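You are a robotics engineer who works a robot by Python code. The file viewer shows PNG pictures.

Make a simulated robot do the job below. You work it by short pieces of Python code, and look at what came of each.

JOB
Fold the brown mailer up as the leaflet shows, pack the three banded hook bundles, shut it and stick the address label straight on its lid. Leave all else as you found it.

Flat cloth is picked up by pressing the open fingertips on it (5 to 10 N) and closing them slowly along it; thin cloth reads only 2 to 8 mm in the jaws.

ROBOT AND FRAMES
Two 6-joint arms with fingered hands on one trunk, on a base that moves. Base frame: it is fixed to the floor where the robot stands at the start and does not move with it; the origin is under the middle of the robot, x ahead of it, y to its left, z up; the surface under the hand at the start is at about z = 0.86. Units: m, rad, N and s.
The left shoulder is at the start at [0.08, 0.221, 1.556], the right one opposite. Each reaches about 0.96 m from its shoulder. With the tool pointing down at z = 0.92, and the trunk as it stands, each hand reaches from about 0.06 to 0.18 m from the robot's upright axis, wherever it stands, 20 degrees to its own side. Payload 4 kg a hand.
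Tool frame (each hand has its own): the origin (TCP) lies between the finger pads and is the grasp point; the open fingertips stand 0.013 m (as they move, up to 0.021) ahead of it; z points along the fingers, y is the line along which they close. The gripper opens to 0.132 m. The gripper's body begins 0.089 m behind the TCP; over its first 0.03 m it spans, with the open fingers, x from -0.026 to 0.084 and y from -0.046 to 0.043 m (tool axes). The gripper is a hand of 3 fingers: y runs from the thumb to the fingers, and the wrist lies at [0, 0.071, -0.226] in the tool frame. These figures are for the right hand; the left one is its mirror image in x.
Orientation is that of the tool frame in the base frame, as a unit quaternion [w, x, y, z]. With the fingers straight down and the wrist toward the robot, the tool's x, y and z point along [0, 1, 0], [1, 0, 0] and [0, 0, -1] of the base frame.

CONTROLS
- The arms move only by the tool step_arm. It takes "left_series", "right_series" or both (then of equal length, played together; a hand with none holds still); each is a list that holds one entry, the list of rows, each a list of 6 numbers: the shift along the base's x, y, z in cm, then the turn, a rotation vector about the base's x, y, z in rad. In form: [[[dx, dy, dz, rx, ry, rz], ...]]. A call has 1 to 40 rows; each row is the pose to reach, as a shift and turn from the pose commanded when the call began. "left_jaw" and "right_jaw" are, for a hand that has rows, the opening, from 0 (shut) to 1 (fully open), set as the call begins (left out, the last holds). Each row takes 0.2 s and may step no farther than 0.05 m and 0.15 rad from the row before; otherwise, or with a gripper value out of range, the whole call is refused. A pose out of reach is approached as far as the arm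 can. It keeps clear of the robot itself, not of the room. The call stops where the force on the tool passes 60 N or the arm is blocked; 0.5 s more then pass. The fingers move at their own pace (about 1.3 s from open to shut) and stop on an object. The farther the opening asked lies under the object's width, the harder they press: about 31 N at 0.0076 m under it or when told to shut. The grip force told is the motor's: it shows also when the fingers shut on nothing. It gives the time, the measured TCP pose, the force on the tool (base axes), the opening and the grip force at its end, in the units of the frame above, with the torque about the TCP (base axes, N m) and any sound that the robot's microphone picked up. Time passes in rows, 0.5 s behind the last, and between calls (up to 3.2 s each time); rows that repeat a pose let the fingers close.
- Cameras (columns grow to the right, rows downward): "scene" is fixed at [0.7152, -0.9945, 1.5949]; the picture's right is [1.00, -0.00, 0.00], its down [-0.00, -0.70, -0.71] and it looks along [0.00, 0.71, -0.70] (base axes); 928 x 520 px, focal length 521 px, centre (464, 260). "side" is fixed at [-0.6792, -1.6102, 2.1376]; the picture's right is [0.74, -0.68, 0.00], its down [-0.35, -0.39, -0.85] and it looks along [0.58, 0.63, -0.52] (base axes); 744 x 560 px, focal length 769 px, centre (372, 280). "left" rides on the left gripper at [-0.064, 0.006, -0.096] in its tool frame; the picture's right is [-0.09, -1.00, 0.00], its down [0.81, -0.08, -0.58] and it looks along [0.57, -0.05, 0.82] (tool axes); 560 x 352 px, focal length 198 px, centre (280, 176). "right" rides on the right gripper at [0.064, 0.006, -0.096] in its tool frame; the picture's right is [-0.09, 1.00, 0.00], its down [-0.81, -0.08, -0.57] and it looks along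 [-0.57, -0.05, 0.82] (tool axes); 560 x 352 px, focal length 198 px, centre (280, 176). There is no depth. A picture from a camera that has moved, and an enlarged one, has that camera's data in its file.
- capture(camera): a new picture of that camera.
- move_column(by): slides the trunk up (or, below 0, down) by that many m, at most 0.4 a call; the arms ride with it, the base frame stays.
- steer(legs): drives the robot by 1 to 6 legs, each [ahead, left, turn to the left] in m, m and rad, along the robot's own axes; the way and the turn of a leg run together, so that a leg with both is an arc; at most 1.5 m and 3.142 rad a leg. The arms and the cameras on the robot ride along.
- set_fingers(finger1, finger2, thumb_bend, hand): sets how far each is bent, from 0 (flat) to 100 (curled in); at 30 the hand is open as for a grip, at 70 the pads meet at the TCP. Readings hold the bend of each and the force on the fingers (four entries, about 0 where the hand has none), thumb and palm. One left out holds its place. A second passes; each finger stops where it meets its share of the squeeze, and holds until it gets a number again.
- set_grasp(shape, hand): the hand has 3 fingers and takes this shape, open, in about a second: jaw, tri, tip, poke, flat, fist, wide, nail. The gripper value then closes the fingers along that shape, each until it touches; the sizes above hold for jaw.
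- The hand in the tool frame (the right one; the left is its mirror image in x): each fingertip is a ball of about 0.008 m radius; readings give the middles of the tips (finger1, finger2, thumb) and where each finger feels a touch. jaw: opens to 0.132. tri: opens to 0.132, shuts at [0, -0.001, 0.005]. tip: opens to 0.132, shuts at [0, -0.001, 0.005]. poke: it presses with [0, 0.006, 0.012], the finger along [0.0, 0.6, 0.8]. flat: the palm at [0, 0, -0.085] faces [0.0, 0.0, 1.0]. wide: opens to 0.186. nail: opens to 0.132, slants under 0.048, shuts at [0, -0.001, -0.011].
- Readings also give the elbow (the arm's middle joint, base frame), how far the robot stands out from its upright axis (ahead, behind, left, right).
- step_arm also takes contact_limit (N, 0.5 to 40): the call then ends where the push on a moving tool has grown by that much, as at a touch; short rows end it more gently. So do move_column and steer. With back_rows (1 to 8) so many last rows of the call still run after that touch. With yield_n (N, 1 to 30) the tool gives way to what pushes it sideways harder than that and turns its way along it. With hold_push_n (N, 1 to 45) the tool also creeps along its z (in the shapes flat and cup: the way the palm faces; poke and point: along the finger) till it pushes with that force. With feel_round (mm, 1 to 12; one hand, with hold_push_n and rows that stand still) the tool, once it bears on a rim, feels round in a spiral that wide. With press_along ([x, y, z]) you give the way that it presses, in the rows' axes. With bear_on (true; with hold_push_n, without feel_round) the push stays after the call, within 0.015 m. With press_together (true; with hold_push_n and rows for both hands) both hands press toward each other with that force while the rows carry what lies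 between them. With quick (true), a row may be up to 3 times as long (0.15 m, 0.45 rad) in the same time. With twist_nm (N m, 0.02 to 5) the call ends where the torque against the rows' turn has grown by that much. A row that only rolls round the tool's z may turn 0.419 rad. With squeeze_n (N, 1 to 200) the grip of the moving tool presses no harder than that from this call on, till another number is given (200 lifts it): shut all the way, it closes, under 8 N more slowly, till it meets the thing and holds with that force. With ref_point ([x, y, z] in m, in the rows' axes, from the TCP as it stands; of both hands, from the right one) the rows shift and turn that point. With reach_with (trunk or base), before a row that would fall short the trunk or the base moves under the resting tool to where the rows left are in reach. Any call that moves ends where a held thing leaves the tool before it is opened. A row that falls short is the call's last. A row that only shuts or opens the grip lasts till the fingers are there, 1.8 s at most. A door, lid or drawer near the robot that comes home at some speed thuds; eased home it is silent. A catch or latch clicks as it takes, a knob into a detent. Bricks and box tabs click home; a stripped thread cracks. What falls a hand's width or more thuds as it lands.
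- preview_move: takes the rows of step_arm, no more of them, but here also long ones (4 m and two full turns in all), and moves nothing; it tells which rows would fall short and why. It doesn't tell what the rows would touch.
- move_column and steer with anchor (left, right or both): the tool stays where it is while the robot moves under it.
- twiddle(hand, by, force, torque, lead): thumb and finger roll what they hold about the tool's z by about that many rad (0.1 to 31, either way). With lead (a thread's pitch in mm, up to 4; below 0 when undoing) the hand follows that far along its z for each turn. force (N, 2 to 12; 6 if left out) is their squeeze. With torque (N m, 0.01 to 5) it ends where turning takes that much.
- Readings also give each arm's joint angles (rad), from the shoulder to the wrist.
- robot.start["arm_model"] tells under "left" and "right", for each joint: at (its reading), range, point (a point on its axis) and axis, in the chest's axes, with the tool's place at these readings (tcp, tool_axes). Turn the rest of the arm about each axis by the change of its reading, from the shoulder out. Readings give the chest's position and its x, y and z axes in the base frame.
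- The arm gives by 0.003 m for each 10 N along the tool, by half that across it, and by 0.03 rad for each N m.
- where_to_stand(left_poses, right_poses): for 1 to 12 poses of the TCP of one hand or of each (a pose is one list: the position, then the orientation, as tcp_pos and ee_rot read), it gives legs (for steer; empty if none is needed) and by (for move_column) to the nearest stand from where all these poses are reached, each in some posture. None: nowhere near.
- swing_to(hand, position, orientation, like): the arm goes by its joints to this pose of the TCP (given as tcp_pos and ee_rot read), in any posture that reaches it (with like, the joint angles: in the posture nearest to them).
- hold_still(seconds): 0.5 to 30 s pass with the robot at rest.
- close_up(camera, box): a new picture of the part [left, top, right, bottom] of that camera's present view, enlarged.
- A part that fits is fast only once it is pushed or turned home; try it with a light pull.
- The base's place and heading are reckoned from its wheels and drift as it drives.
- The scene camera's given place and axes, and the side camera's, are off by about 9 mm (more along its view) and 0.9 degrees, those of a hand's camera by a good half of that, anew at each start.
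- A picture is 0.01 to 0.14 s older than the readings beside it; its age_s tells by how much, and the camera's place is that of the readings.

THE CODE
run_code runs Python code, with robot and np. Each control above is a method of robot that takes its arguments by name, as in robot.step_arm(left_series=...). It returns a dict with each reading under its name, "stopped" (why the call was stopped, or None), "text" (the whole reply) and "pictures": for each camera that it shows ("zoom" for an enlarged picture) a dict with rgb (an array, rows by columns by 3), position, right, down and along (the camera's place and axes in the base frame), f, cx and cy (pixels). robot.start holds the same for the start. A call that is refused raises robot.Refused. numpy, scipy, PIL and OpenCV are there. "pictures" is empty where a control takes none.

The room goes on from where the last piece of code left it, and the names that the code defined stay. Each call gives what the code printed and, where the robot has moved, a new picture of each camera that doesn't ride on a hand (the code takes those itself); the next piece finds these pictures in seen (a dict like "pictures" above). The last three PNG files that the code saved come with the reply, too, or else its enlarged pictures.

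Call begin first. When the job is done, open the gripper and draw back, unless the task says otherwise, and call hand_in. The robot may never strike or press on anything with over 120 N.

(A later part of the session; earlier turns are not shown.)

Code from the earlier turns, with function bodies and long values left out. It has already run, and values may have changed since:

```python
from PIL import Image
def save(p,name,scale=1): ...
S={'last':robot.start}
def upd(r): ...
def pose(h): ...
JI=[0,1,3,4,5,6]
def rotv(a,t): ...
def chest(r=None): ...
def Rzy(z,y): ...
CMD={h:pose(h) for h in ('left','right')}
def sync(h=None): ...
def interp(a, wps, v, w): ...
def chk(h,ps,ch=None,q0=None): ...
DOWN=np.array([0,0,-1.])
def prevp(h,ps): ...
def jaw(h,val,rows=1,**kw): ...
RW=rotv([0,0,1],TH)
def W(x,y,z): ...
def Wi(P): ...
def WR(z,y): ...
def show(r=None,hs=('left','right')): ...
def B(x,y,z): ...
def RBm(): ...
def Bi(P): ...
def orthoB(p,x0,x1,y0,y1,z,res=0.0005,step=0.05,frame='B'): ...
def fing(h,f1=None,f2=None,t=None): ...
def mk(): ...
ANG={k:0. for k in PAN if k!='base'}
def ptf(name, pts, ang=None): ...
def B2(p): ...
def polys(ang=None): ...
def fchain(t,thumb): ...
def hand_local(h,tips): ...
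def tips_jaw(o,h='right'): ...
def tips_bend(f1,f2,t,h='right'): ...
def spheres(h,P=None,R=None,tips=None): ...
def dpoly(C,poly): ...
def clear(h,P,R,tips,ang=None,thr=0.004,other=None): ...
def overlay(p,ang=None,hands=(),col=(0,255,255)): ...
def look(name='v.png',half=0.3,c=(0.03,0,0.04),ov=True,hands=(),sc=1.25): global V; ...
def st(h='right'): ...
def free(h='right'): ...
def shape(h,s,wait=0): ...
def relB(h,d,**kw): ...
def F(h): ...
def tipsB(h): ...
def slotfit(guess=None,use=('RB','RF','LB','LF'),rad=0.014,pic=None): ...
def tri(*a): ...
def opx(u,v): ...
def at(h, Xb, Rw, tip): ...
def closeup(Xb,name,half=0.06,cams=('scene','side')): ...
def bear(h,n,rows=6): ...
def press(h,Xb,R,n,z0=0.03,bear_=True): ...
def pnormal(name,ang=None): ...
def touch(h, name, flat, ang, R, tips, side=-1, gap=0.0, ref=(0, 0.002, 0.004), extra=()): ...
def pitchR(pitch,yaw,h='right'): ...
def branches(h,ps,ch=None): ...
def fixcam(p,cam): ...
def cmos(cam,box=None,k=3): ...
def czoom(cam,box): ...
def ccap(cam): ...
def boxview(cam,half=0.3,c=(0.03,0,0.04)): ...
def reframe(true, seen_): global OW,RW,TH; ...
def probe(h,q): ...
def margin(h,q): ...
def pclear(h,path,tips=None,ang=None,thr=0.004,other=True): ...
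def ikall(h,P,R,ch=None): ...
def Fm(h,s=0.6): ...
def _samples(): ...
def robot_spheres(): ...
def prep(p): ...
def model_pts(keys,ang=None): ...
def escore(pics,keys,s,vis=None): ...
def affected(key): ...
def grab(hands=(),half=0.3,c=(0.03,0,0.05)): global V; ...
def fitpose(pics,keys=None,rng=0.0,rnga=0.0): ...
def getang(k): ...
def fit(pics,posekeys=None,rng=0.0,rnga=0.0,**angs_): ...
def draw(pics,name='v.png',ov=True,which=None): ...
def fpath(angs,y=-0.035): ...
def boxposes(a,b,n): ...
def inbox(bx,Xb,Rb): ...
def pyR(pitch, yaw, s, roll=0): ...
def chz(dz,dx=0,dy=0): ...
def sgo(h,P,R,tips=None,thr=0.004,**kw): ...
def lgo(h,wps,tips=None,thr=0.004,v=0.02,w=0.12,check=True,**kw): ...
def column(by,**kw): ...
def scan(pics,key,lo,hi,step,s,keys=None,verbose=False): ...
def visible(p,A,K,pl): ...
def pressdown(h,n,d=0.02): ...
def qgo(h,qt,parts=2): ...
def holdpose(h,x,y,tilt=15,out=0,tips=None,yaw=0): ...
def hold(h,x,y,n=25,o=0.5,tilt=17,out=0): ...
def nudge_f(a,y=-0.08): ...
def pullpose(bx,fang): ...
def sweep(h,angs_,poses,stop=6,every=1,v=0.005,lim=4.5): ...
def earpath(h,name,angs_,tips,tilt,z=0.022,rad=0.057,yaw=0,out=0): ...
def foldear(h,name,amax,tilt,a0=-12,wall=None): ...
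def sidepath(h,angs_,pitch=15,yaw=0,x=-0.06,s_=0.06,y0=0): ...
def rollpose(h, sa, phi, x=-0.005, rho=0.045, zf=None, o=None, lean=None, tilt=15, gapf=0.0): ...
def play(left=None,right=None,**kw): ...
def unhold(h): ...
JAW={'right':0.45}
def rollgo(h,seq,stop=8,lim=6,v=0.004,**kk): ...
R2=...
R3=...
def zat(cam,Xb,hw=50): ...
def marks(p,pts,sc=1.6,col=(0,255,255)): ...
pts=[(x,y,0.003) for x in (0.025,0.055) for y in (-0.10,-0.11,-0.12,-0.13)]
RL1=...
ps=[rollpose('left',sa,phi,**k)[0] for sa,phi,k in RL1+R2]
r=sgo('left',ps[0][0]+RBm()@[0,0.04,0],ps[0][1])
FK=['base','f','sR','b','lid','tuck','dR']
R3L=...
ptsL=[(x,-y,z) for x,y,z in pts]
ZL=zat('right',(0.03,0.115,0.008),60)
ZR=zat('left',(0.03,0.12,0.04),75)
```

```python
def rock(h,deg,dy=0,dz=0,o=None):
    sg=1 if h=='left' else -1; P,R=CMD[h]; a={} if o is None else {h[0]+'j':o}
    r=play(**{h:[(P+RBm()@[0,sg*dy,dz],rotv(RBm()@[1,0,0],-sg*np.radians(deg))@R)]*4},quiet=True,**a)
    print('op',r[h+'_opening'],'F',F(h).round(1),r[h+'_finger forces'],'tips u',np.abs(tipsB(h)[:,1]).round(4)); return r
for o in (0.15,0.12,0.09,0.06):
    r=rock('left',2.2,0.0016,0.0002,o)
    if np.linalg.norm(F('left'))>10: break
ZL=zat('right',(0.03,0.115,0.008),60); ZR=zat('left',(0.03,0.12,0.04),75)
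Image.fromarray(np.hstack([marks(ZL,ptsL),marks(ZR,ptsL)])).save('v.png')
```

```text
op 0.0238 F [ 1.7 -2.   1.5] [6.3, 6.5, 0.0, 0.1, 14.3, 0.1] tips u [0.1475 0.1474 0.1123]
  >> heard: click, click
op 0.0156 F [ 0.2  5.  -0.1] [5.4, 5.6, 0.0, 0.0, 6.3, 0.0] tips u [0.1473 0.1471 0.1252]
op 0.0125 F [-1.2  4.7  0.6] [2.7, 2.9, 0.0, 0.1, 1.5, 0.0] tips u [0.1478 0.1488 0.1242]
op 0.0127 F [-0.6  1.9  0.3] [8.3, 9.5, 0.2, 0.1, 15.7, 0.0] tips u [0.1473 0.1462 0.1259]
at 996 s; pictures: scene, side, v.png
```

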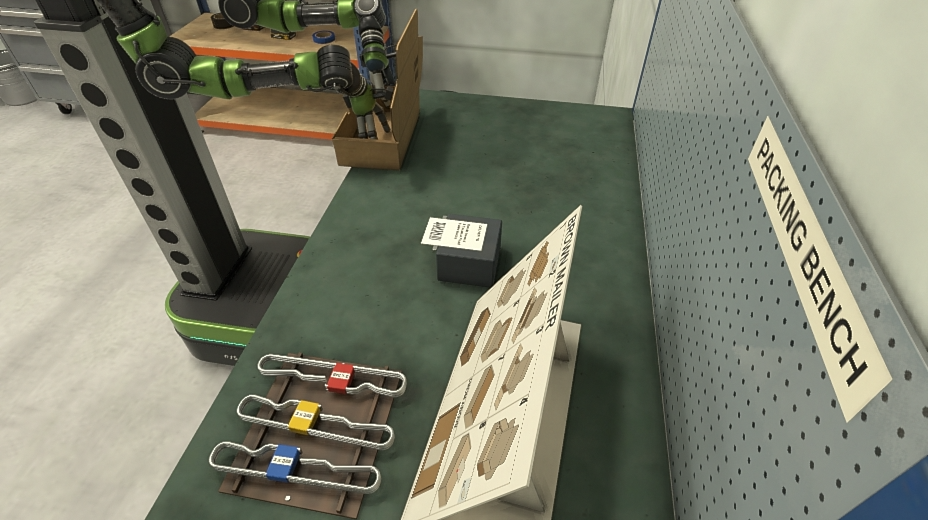

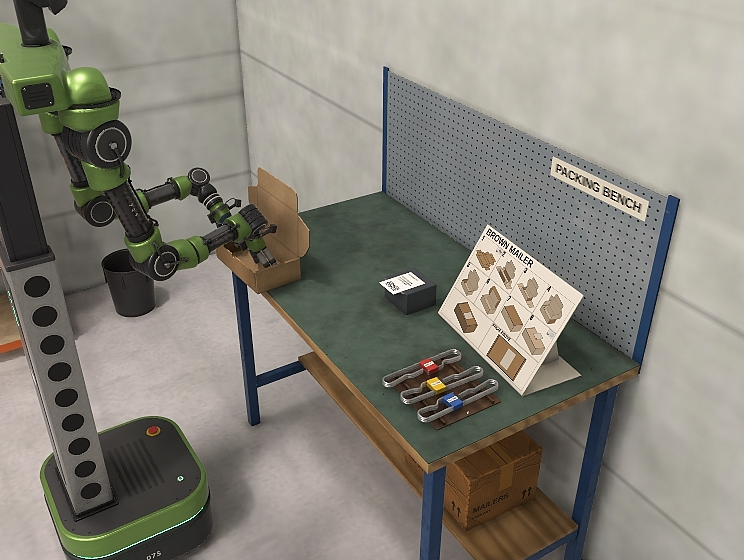

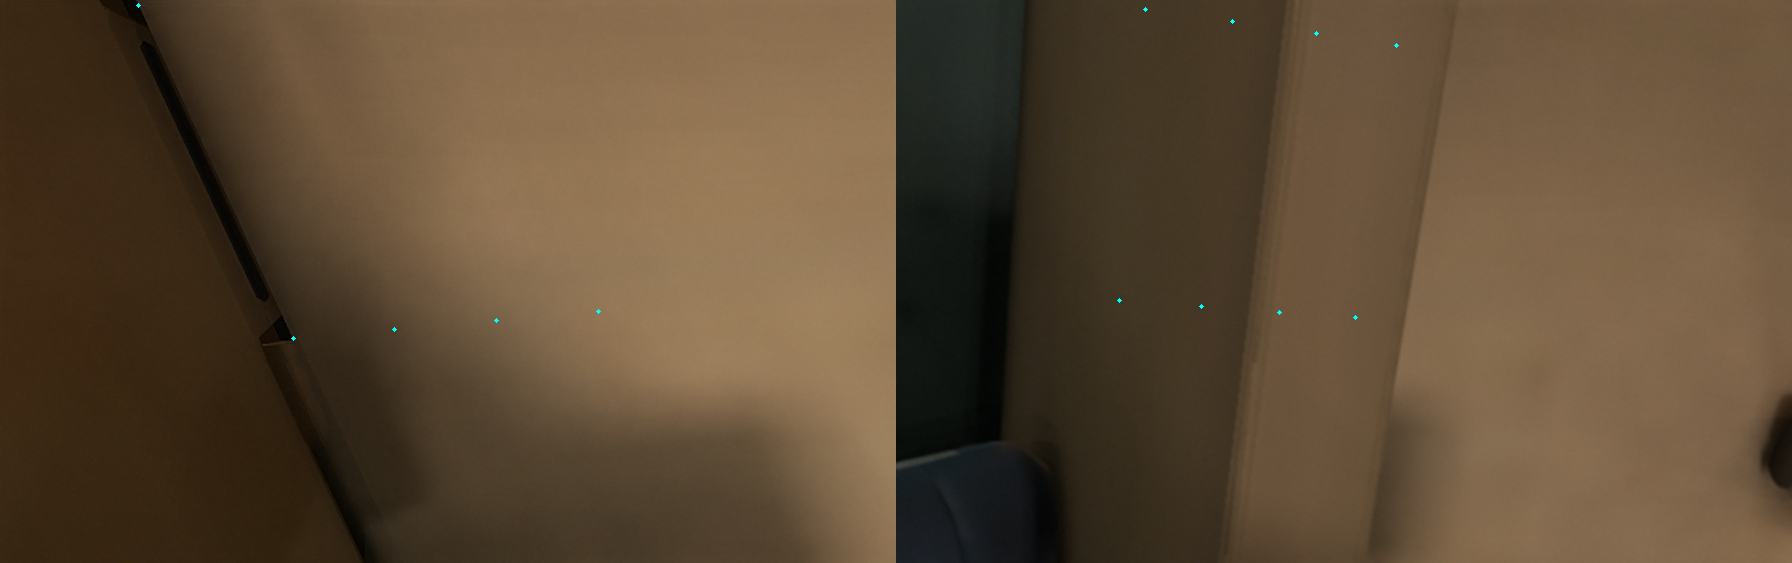

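```python
for i in range(5):
    r=rock('left',-3,0,-0.0005)
    if np.linalg.norm(F('left'))>10: break
jaw('left',0.13,rows=3); jaw('left',0.3,rows=3); st('left'); upd(robot.hold_still(seconds=0.5)); sync('left')
ANG.update(sL=90,qL=90,rL=90,eFL=90,eBL=90,eFR=90,eBR=90)
r=lgo('left',(CMD['left'][0]+RBm()@[-0.02,0,0.10],None),check=False)
ZL=zat('right',(0.03,0.115,0.008),60); Image.fromarray(marks(ZL,ptsL)).save('v1.png')
pics=grab(('left',),half=0.25,c=(0,0.03,0.1)); fit(pics,FK,f=5,b=6,lid=8,sL=4); draw(pics)
```

```text
op 0.0122 F [ 0.6  3.  -0.5] [7.1, 7.9, 0.0, 0.0, 12.6, 0.0] tips u [0.1474 0.1465 0.1258]
op 0.0123 F [-0.1  1.5  1.7] [7.0, 6.6, 0.1, 0.0, 12.0, 0.0] tips u [0.1471 0.1467 0.1255]
op 0.0121 F [1.2 0.4 1.8] [4.6, 4.4, 0.0, 0.1, 8.0, 0.1] tips u [0.1486 0.1472 0.1244]
op 0.0111 F [-1.4  0.9  1.7] [6.4, 5.8, 0.1, 0.0, 11.1, 0.0] tips u [0.1483 0.1474 0.1255]
op 0.0106 F [-1.8  1.5  1.6] [5.1, 4.4, 0.0, 0.1, 8.1, 0.0] tips u [0.1481 0.1477 0.1255]
[[-0.0126, 0.0277, 0.0059], [0.0109, 0.0281, 0.0044], [0.0002, -0.029, 0.004]] [58.0, 58.0, 58.0] [0.0, 0.0, 0.0, 0.0, 0.0, 0.0] 0.1 None
left pW [-0.0016  0.1725  0.1292] y [-0.06  1.    0.03] z [ 0.26  0.04 -0.97] FW [-0.6  0.3 -0.4] op 0.0396 g 0.1
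{'x': 0.0352, 'y': 0.0362, 'a': 0.0558} {'f': 85.0, 'b': 86.0, 'lid': 1.0, 'eFL': 90, 'eBL': 90, 'sL': 87.5, 'qL': 90, 'rL': 90, 'eFR': 90, 'eBR': 90, 'sR': 89.0, 'qR': 90, 'rR': 90}
at 1007 s; pictures: scene, side, v1.png, v.png
```

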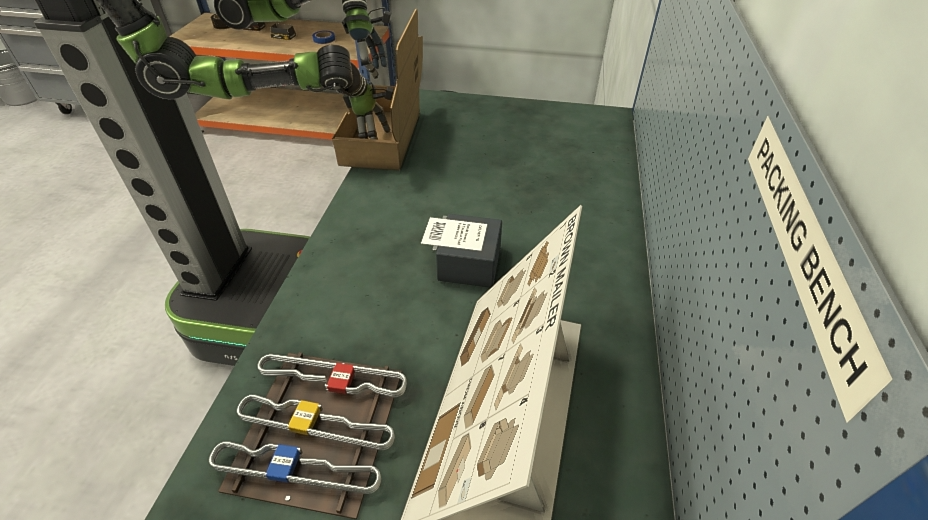

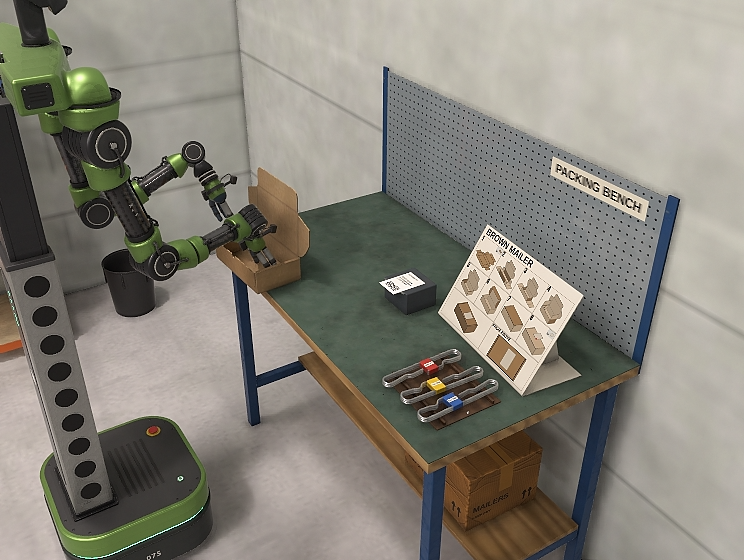

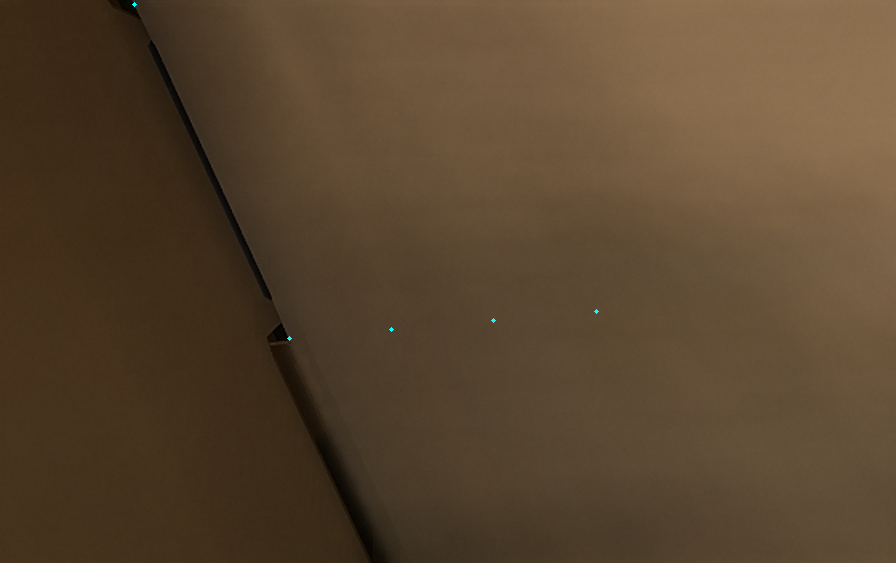

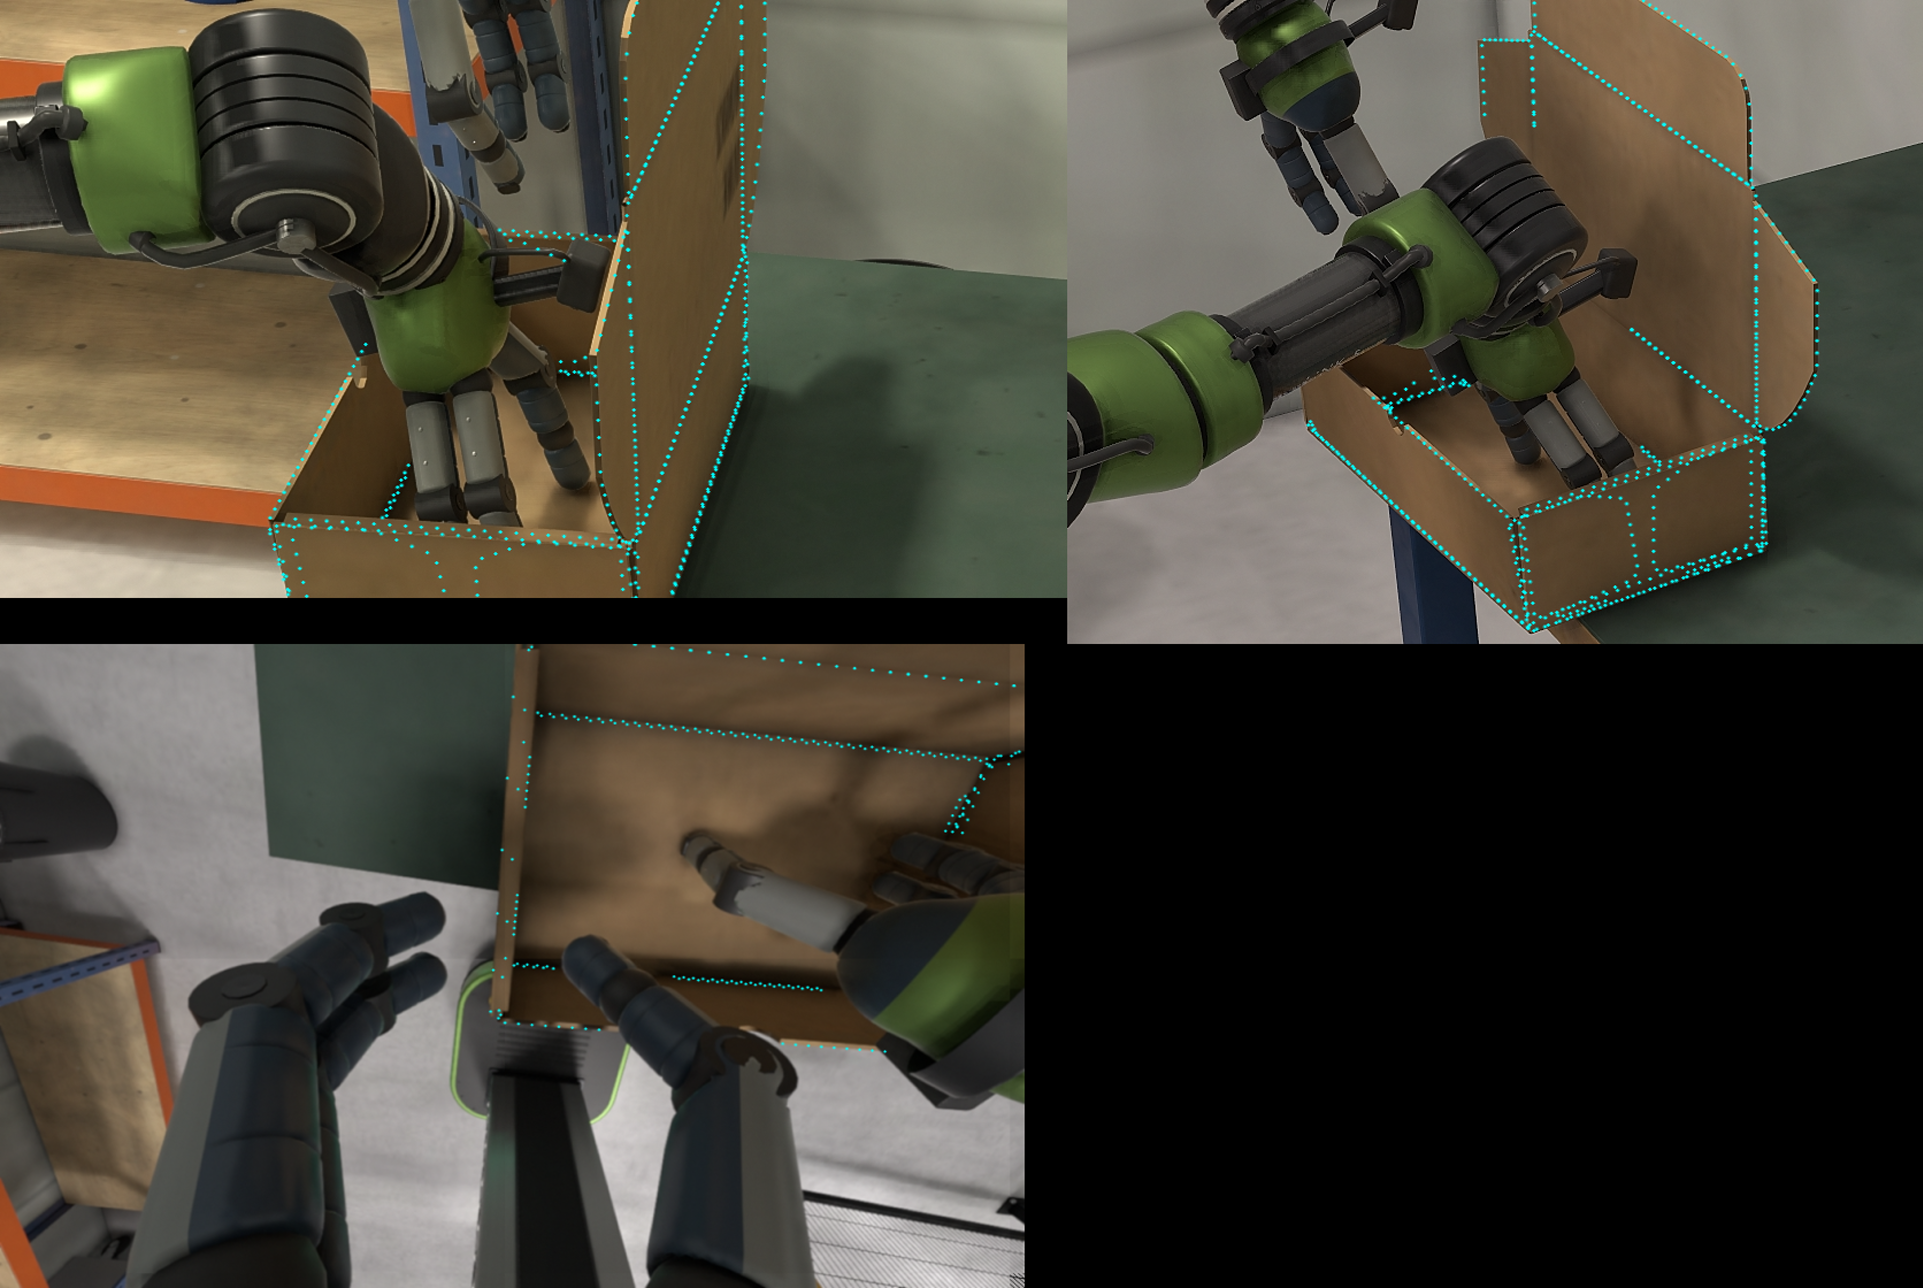

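```python
ZB=czoom('scene',[195,335,425,520]); save(ZB,'v.png',2.0)
ZS=czoom('side',[375,335,515,440]); save(ZS,'v1.png',1.6)
ZF=czoom('side',[430,215,610,400]); save(ZF,'v2.png',2.0)
print(ZB['rgb'].shape,ZS['rgb'].shape,ZF['rgb'].shape)
```

```text
(520, 928, 3) (560, 744, 3) (560, 744, 3)
at 1007 s; pictures: v.png, v1.png, v2.png
```

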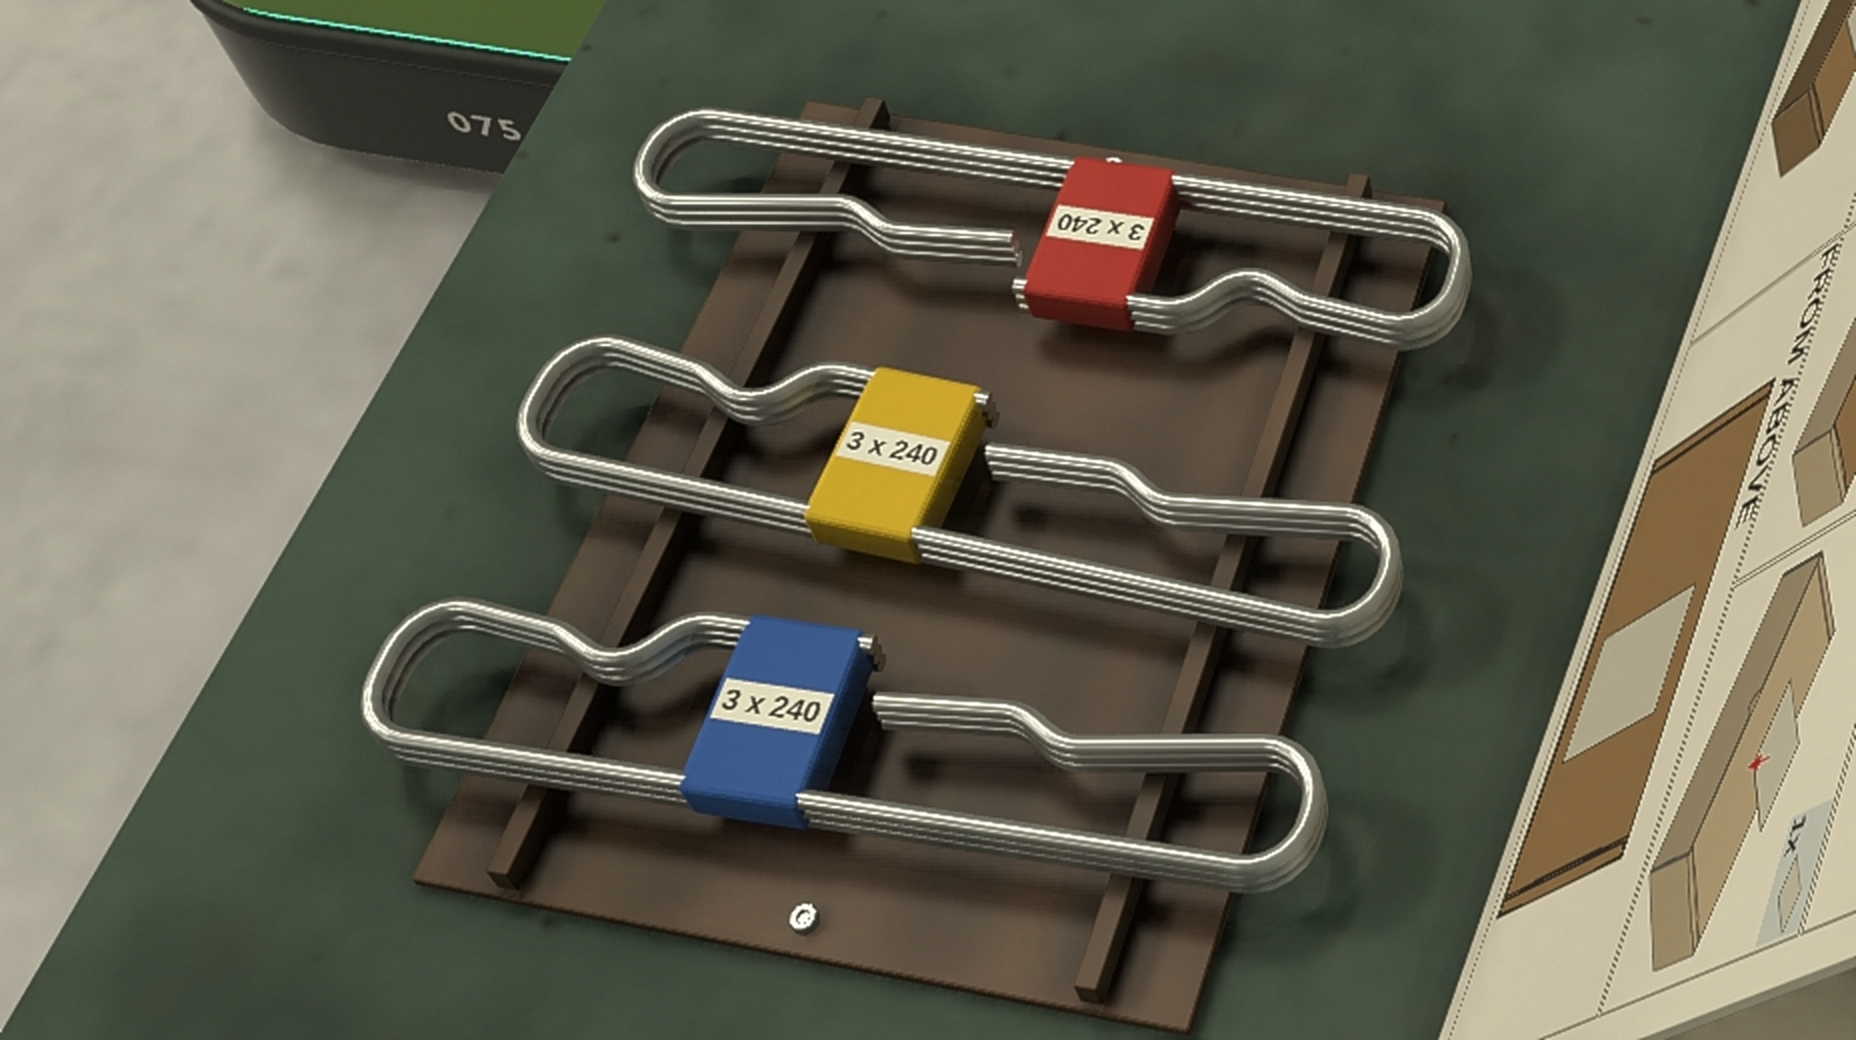

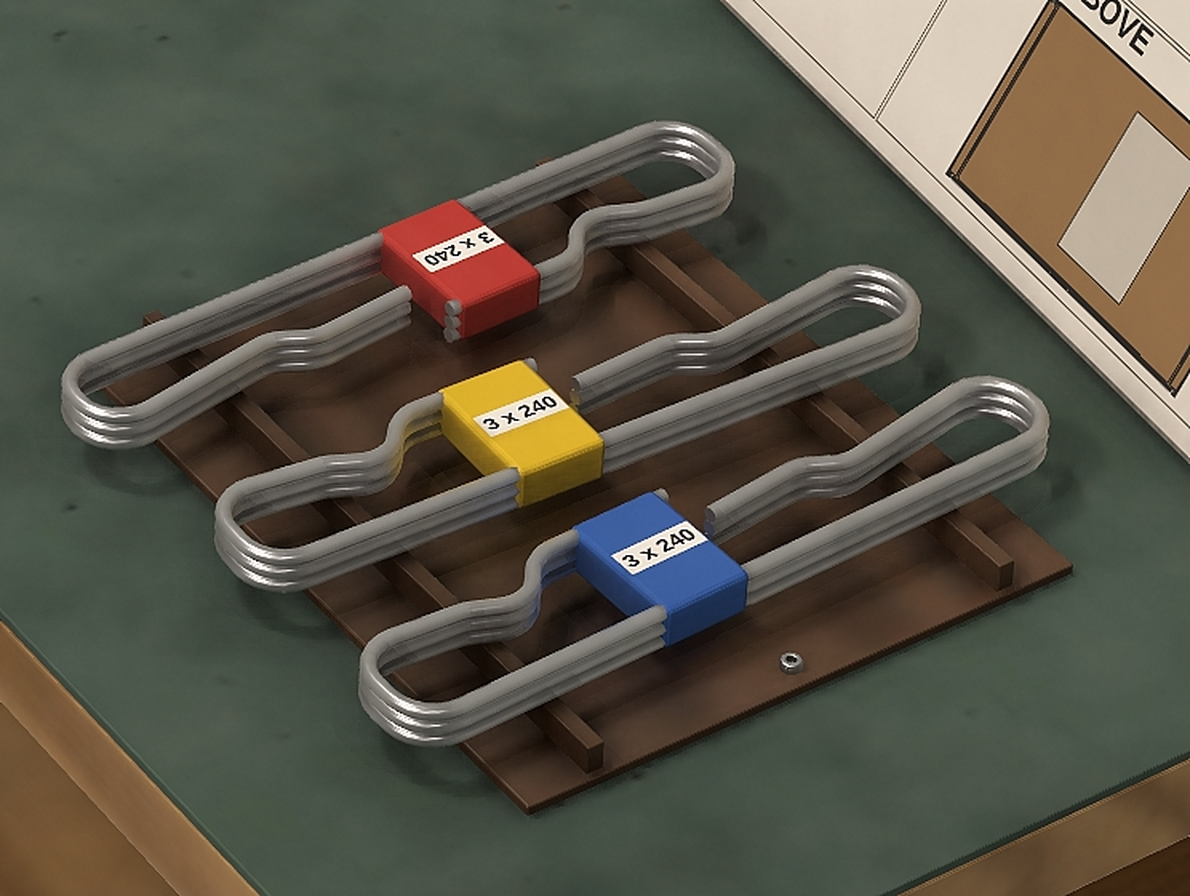

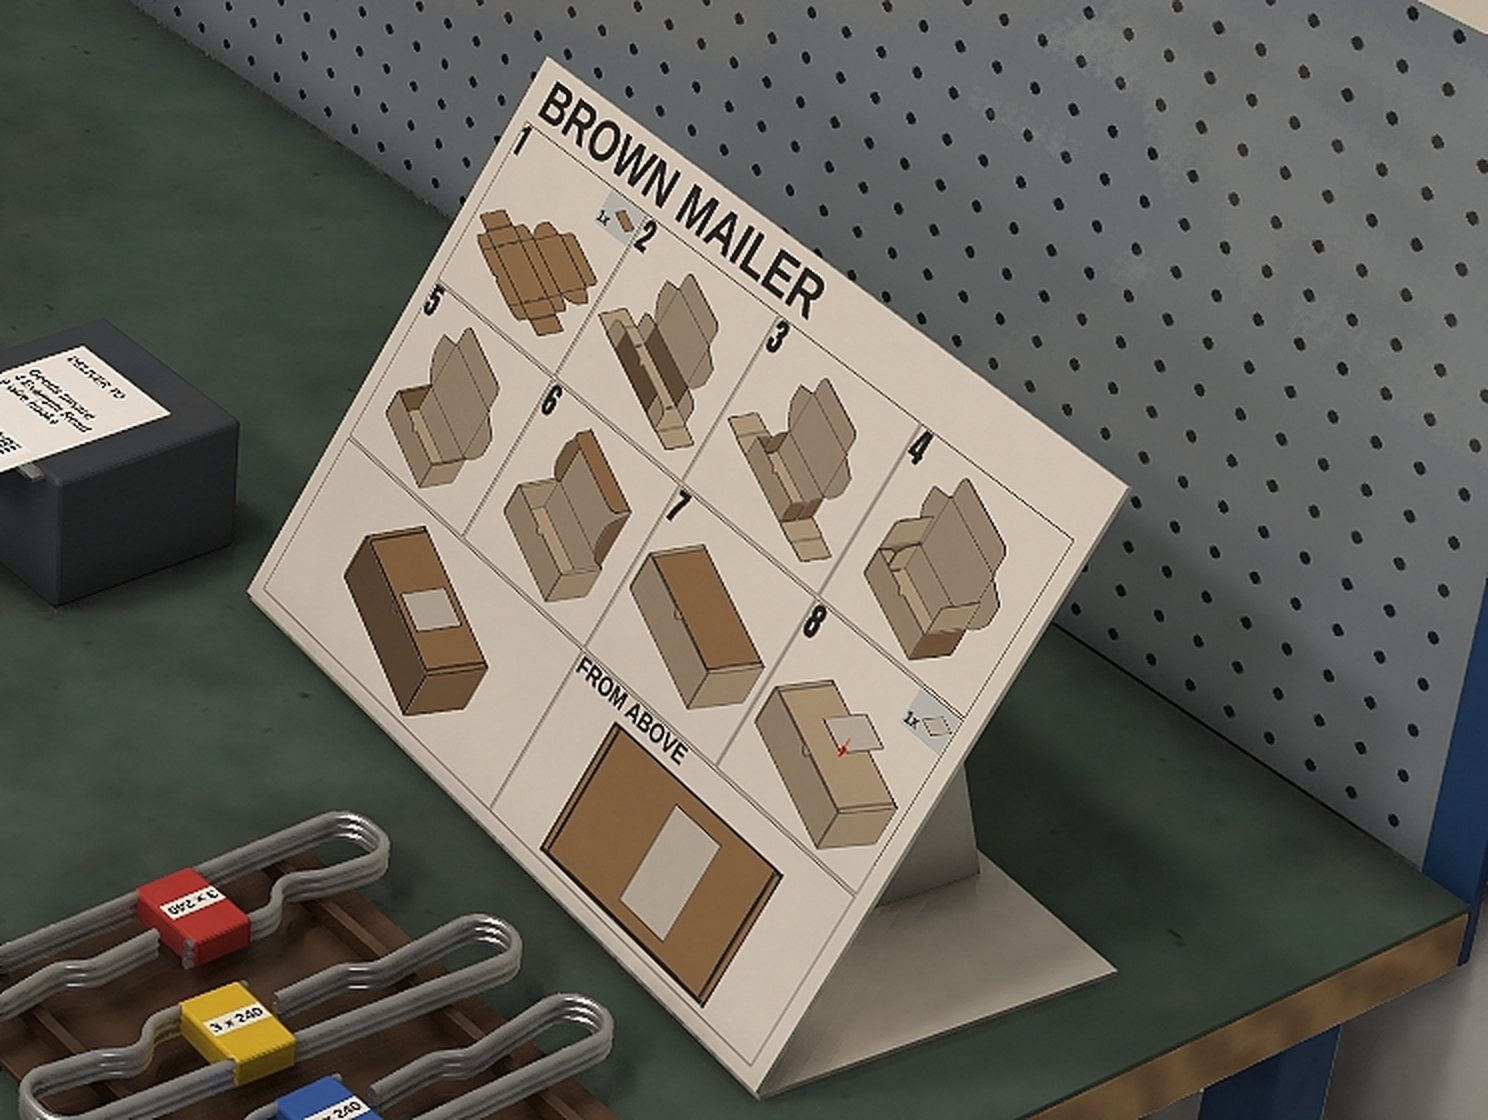

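```python
C={'red':([(1076,158),(1173,169),(1128,296),(1025,287)],[(381,229),(456,200),(539,276),(464,306)]),
'yellow':([(877,367),(981,386),(915,531),(806,513)],[(441,388),(520,360),(604,441),(521,472)]),
'blue':([(750,616),(862,629),(800,794),(682,780)],[(577,524),(657,491),(748,574),(668,612)])}
for k,(a,b) in C.items():
    Ps=[tri((ZB,np.array(u)/2.0),(ZS,np.array(v)/1.6)) for u,v in zip(a,b)]
    A=np.array([p[0] for p in Ps]); print(k,A.mean(0),[p[1] for p in Ps],'len',np.linalg.norm(A[1]-A[0]).round(4),np.linalg.norm(A[2]-A[3]).round(4),'wid',np.linalg.norm(A[1]-A[2]).round(4),np.linalg.norm(A[0]-A[3]).round(4),A[:,2])
im=orthoB(ZB,0.0,0.36,-0.95,-0.60,0.031,res=0.0003,step=0.02,frame='W'); Image.fromarray(im).save('v.png'); print(im.shape)
```

```text
red [ 0.1839 -0.7023  0.0306] [np.float64(0.0), np.float64(0.6), np.float64(1.4), np.float64(0.6)] len 0.0287 0.0291 wid 0.0418 0.0428 [0.0315 0.0312 0.0294 0.0303]
yellow [ 0.153  -0.7765  0.0307] [np.float64(0.1), np.float64(0.3), np.float64(0.8), np.float64(0.3)] len 0.0292 0.0299 wid 0.0433 0.0431 [0.0318 0.0303 0.0301 0.0307]
blue [ 0.1505 -0.848   0.0314] [np.float64(0.2), np.float64(1.0), np.float64(1.3), np.float64(1.0)] len 0.0294 0.0298 wid 0.0417 0.042 [0.0328 0.0321 0.0304 0.0304]
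(1200, 1167, 3)
at 1007 s; pictures: v.png
```

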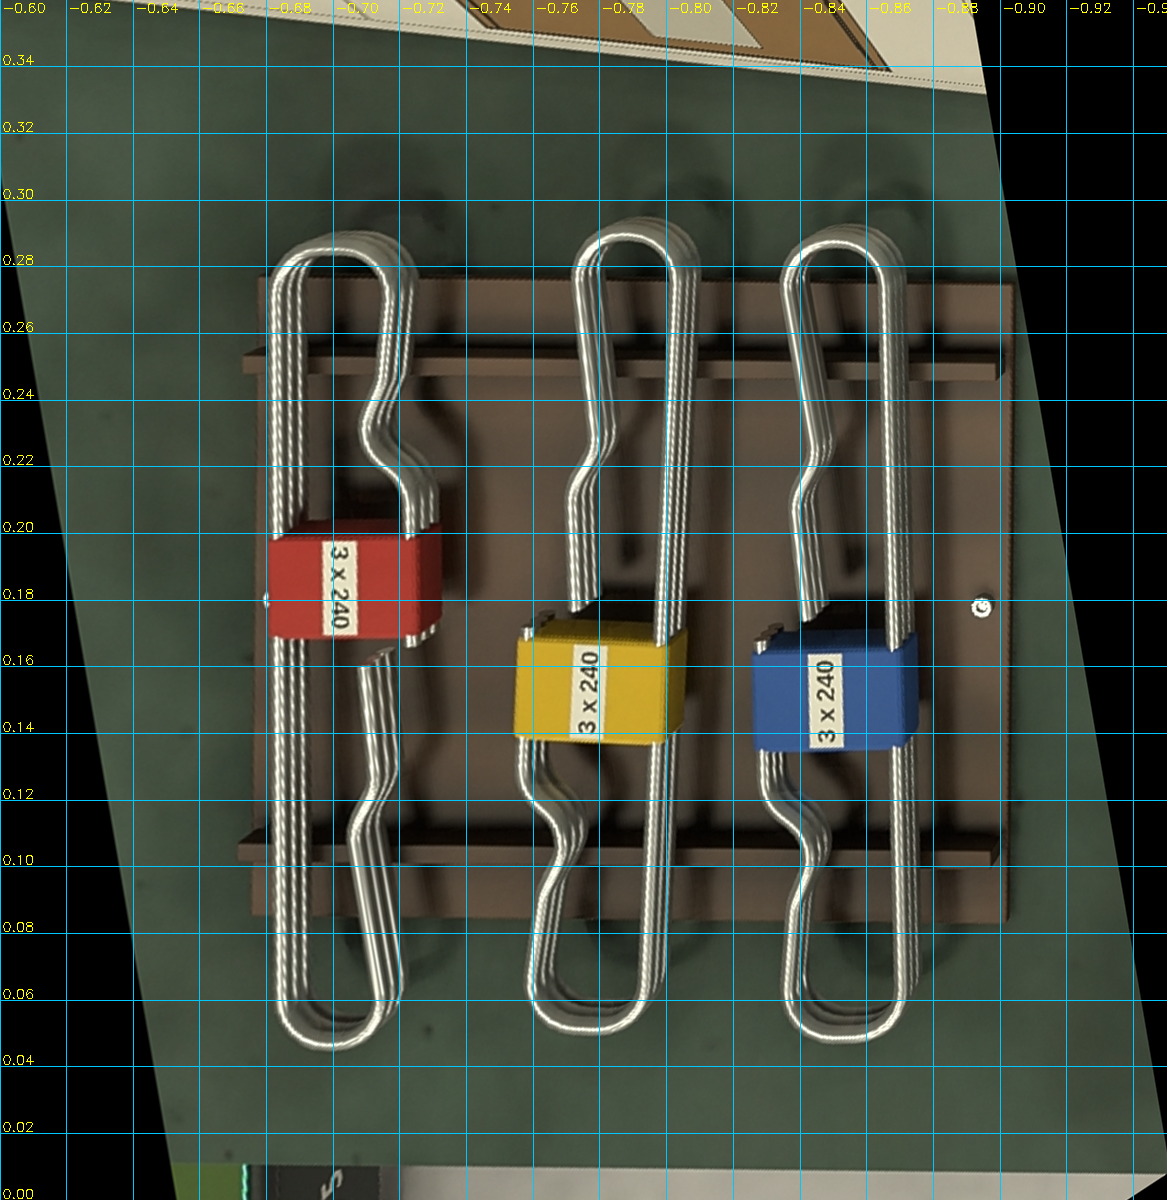

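```python
print(Wi(chest()[0]),(RW.T@chest()[1]).round(3))
BND={'red':dict(x=0.1839,y=-0.7023,a=0.0,off=-0.018),'yellow':dict(x=0.153,y=-0.7765,a=-0.03,off=0.017),'blue':dict(x=0.1505,y=-0.848,a=0.0,off=0.017)}
def WRz(deg): return RW@rotv([0,0,1],np.radians(deg))@Rzy(DOWN,(1,0,0))
for ry,dz,dx in ((-0.50,0,0),(-0.50,0.08,0),(-0.55,0.08,0.03),(-0.50,0.08,0.06)):
    ch=chz(dz,dx,ry-Wi(chest()[0])[1]); print('robot',ry,dz,dx)
    for k in ('red','blue'):
        b=BND[k]; wps=[(W(b['x'],b['y'],0.03),WRz(90)),(W(b['x'],b['y'],0.15),WRz(90)),(W(0.08,-0.55,0.15),WRz(135)),(W(0.11,-0.38,0.15),WRz(180)),(W(0.11,-0.38,0.02),WRz(180))]
        branches('right',[wps[0]]+interp(wps[0],wps[1:],0.04,0.15),ch)
```

```text
[-0.5167  0.018   0.6181] [[ 1.    -0.001 -0.001]
 [ 0.001  1.     0.001]
 [ 0.001 -0.001  1.   ]]
robot -0.5 0 0
  start [ 0.1   0.67  0.72 -0.71 -1.38 -1.53] end [-0.62  0.66  0.72 -0.51 -0.85 -2.29] margin 0.32 bad []
  start [0.1  0.67 0.72 2.43 1.38 1.61] end [-0.62  0.66  0.72  2.63  0.85  0.85] margin 0.12 bad []
robot -0.5 0.08 0
robot -0.55 0.08 0.03
  start [ 0.01  0.69  0.44 -0.75 -1.23 -1.29] end [-0.71  0.92  0.   -0.8  -0.51 -1.83] margin -0.03 bad [20, 21]
  start [0.01 0.69 0.44 2.39 1.23 1.85] end [-0.71  0.92  0.    2.34  0.51  1.31] margin -0.03 bad [20, 21]
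robot -0.5 0.08 0.06
  start [0.11 0.52 0.75 2.41 1.27 1.69] end [-0.68  0.58  0.62  2.49  0.73  1.07] margin 0.18 bad []
  start [ 0.11  0.52  0.75 -0.73 -1.27 -1.45] end [-0.68  0.58  0.62 -0.65 -0.73 -2.07] margin 0.41 bad []
at 1007 s; pictures: none, as the robot has not moved
```

```python
def best(h,ps,ch):
    o=[]
    for q in ikall(h,*ps[0],ch):
        qe,m,bad=chk(h,ps,ch,q); o.append((m if not bad else -1,q[JI].round(2).tolist(),qe[JI].round(2).tolist()))
    return max(o) if o else None
for ry,dz,dx in ((-0.50,-0.08,0),(-0.50,-0.05,0.04),(-0.55,-0.08,0.0),(-0.47,-0.05,0.06),(-0.55,-0.05,0.04)):
    ch=chz(dz,dx,ry-Wi(chest()[0])[1]); print('robot',ry,dz,dx)
    for k in ('red','blue'):
        b=BND[k]; wps=[(W(b['x'],b['y'],0.02),WRz(90)),(W(b['x'],b['y'],0.13),WRz(90)),(W(0.08,-0.55,0.13),WRz(135)),(W(0.11,-0.38,0.13),WRz(180)),(W(0.11,-0.38,0.015),WRz(180))]
        print('  ',k,best('right',[wps[0]]+interp(wps[0],wps[1:],0.04,0.15),ch))
    print('   left pinch',best('left',[(W(0.11,-0.243,0.04),WR((0.26,0,-1),(0,1,0)))],ch))
print(S['last']['stands out'],S['last']['robot x, y, heading'])
```

```text
robot -0.5 -0.08 0
   red (0.14, [-0.14, 0.78, 0.73, -0.69, -1.62, -1.43], [-0.62, 0.61, 1.04, -0.43, -1.09, -2.43])
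   blue (0.21, [0.1, 0.63, 1.01, -0.69, -1.57, -1.69], [-0.62, 0.61, 1.04, -0.43, -1.09, -2.43])
   left pinch (0.28, [0.21, 0.36, 1.49, 0.74, -1.72, 1.43], [0.21, 0.36, 1.49, 0.74, -1.72, 1.43])
robot -0.5 -0.05 0.04
   red (0.11, [-0.15, 0.62, 0.93, 2.45, 1.66, 1.69], [-0.66, 0.5, 1.13, 2.69, 1.09, 0.76])
   blue (0.21, [0.1, 0.49, 1.15, -0.69, -1.56, -1.7], [-0.66, 0.5, 1.13, -0.46, -1.09, -2.38])
   left pinch (0.3, [0.23, 0.24, 1.57, 0.74, -1.71, 1.39], [0.23, 0.24, 1.57, 0.74, -1.71, 1.39])
robot -0.55 -0.08 0.0
   red (0.11, [-0.22, 0.84, 0.63, 2.46, 1.63, 1.8], [-0.68, 0.73, 0.82, 2.65, 1.03, 0.82])
   blue (0.16, [0.01, 0.62, 1.03, -0.7, -1.63, -1.63], [-0.68, 0.73, 0.82, -0.49, -1.03, -2.32])
   left pinch (0.23, [0.31, 0.39, 1.44, 0.75, -1.77, 1.35], [0.31, 0.39, 1.44, 0.75, -1.77, 1.35])
robot -0.47 -0.05 0.06
   red (0.11, [-0.1, 0.54, 1.08, 2.45, 1.67, 1.62], [-0.64, 0.39, 1.3, 2.71, 1.14, 0.71])
   blue (0.22, [0.16, 0.44, 1.23, -0.69, -1.55, -1.76], [-0.64, 0.39, 1.3, -0.43, -1.14, -2.43])
   left pinch (0.32, [0.17, 0.17, 1.66, 0.73, -1.69, 1.45], [0.17, 0.17, 1.66, 0.73, -1.69, 1.45])
robot -0.55 -0.05 0.04
   red (0.08, [-0.23, 0.66, 0.86, 2.46, 1.69, 1.78], [-0.72, 0.61, 0.94, 2.63, 1.05, 0.87])
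   blue (0.15, [0.01, 0.48, 1.17, 2.44, 1.63, 1.51], [-0.72, 0.61, 0.94, 2.63, 1.05, 0.87])
   left pinch (0.24, [0.33, 0.28, 1.52, 0.75, -1.77, 1.31], [0.33, 0.28, 1.52, 0.75, -1.77, 1.31])
[0.613, 0.29, 0.295, 0.31] [-0.0352, 0.2991, -0.179]
at 1007 s; pictures: none, as the robot has not moved
```

```python
ANG.update(sL=89,sR=89)
r=lgo('left',(B(-0.04,0.27,0.16),pitchR(62,0,'left')),quiet=True)
r=unhold('right'); jaw('right',0.3,rows=2)
def wallpose(h,x=0.0,z=0.045,tilt=15):
    sg=1 if h=='left' else -1
    return B(x,sg*0.1372,z),RBm()@rotv([0,1,0],-np.radians(tilt))@Rzy(DOWN,(0,sg,0))
P,R=wallpose('right')
r=lgo('right',[(B(-0.02,-0.05,0.125),R),(P+RBm()@[-0.02,0,0.08],R),(P,R)],thr=0.003)
if r is not None:
    jaw('right',0,rows=3,squeeze_n=14); st('right'); show()
pics=grab(('right',),half=0.25,c=(0,0.0,0.1)); fit(pics,FK,f=5,b=4); draw(pics,which=[0,2])
```

```text
RESYNC right [ -0.5  -2.8 -14.7] 0.028
right pW [ 0.0421 -0.0979  0.0448] y [ 0.05 -1.    0.01] z [ 0.26  0.01 -0.97] FW [-0.3 -0.6  0.4] op 0.0388 g 0.0
[[0.0121, 0.011, 0.0055], [-0.0119, 0.0116, 0.0053], [-0.0002, -0.0109, 0.0035]] [68.0, 68.0, 68.0] [6.4, 6.3, 0.1, 0.0, 13.0, 0.1] 14.1 [[0.0119, 0.0062, 0.0045], [-0.0134, 0.0057, 0.0048], [-0.0003, -0.0034, 0.0035]]
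left pW [-0.0204  0.304   0.1602] y [-0.05  1.    0.  ] z [ 0.46  0.03 -0.89] FW [-0.4  0.   0.1] op 0.0396 g 0.1
right pW [ 0.042  -0.0977  0.0447] y [ 0.05 -1.    0.01] z [ 0.26  0.01 -0.97] FW [-0.1  0.2 -0.2] op 0.0075 g 14.1
{'x': 0.0352, 'y': 0.0383, 'a': 0.0548} {'f': 85.5, 'b': 86.0, 'lid': 1.0, 'eFL': 90, 'eBL': 90, 'sL': 89, 'qL': 90, 'rL': 90, 'eFR': 90, 'eBR': 90, 'sR': 89, 'qR': 90, 'rR': 90}
at 1021 s; pictures: scene, side, v.png
```

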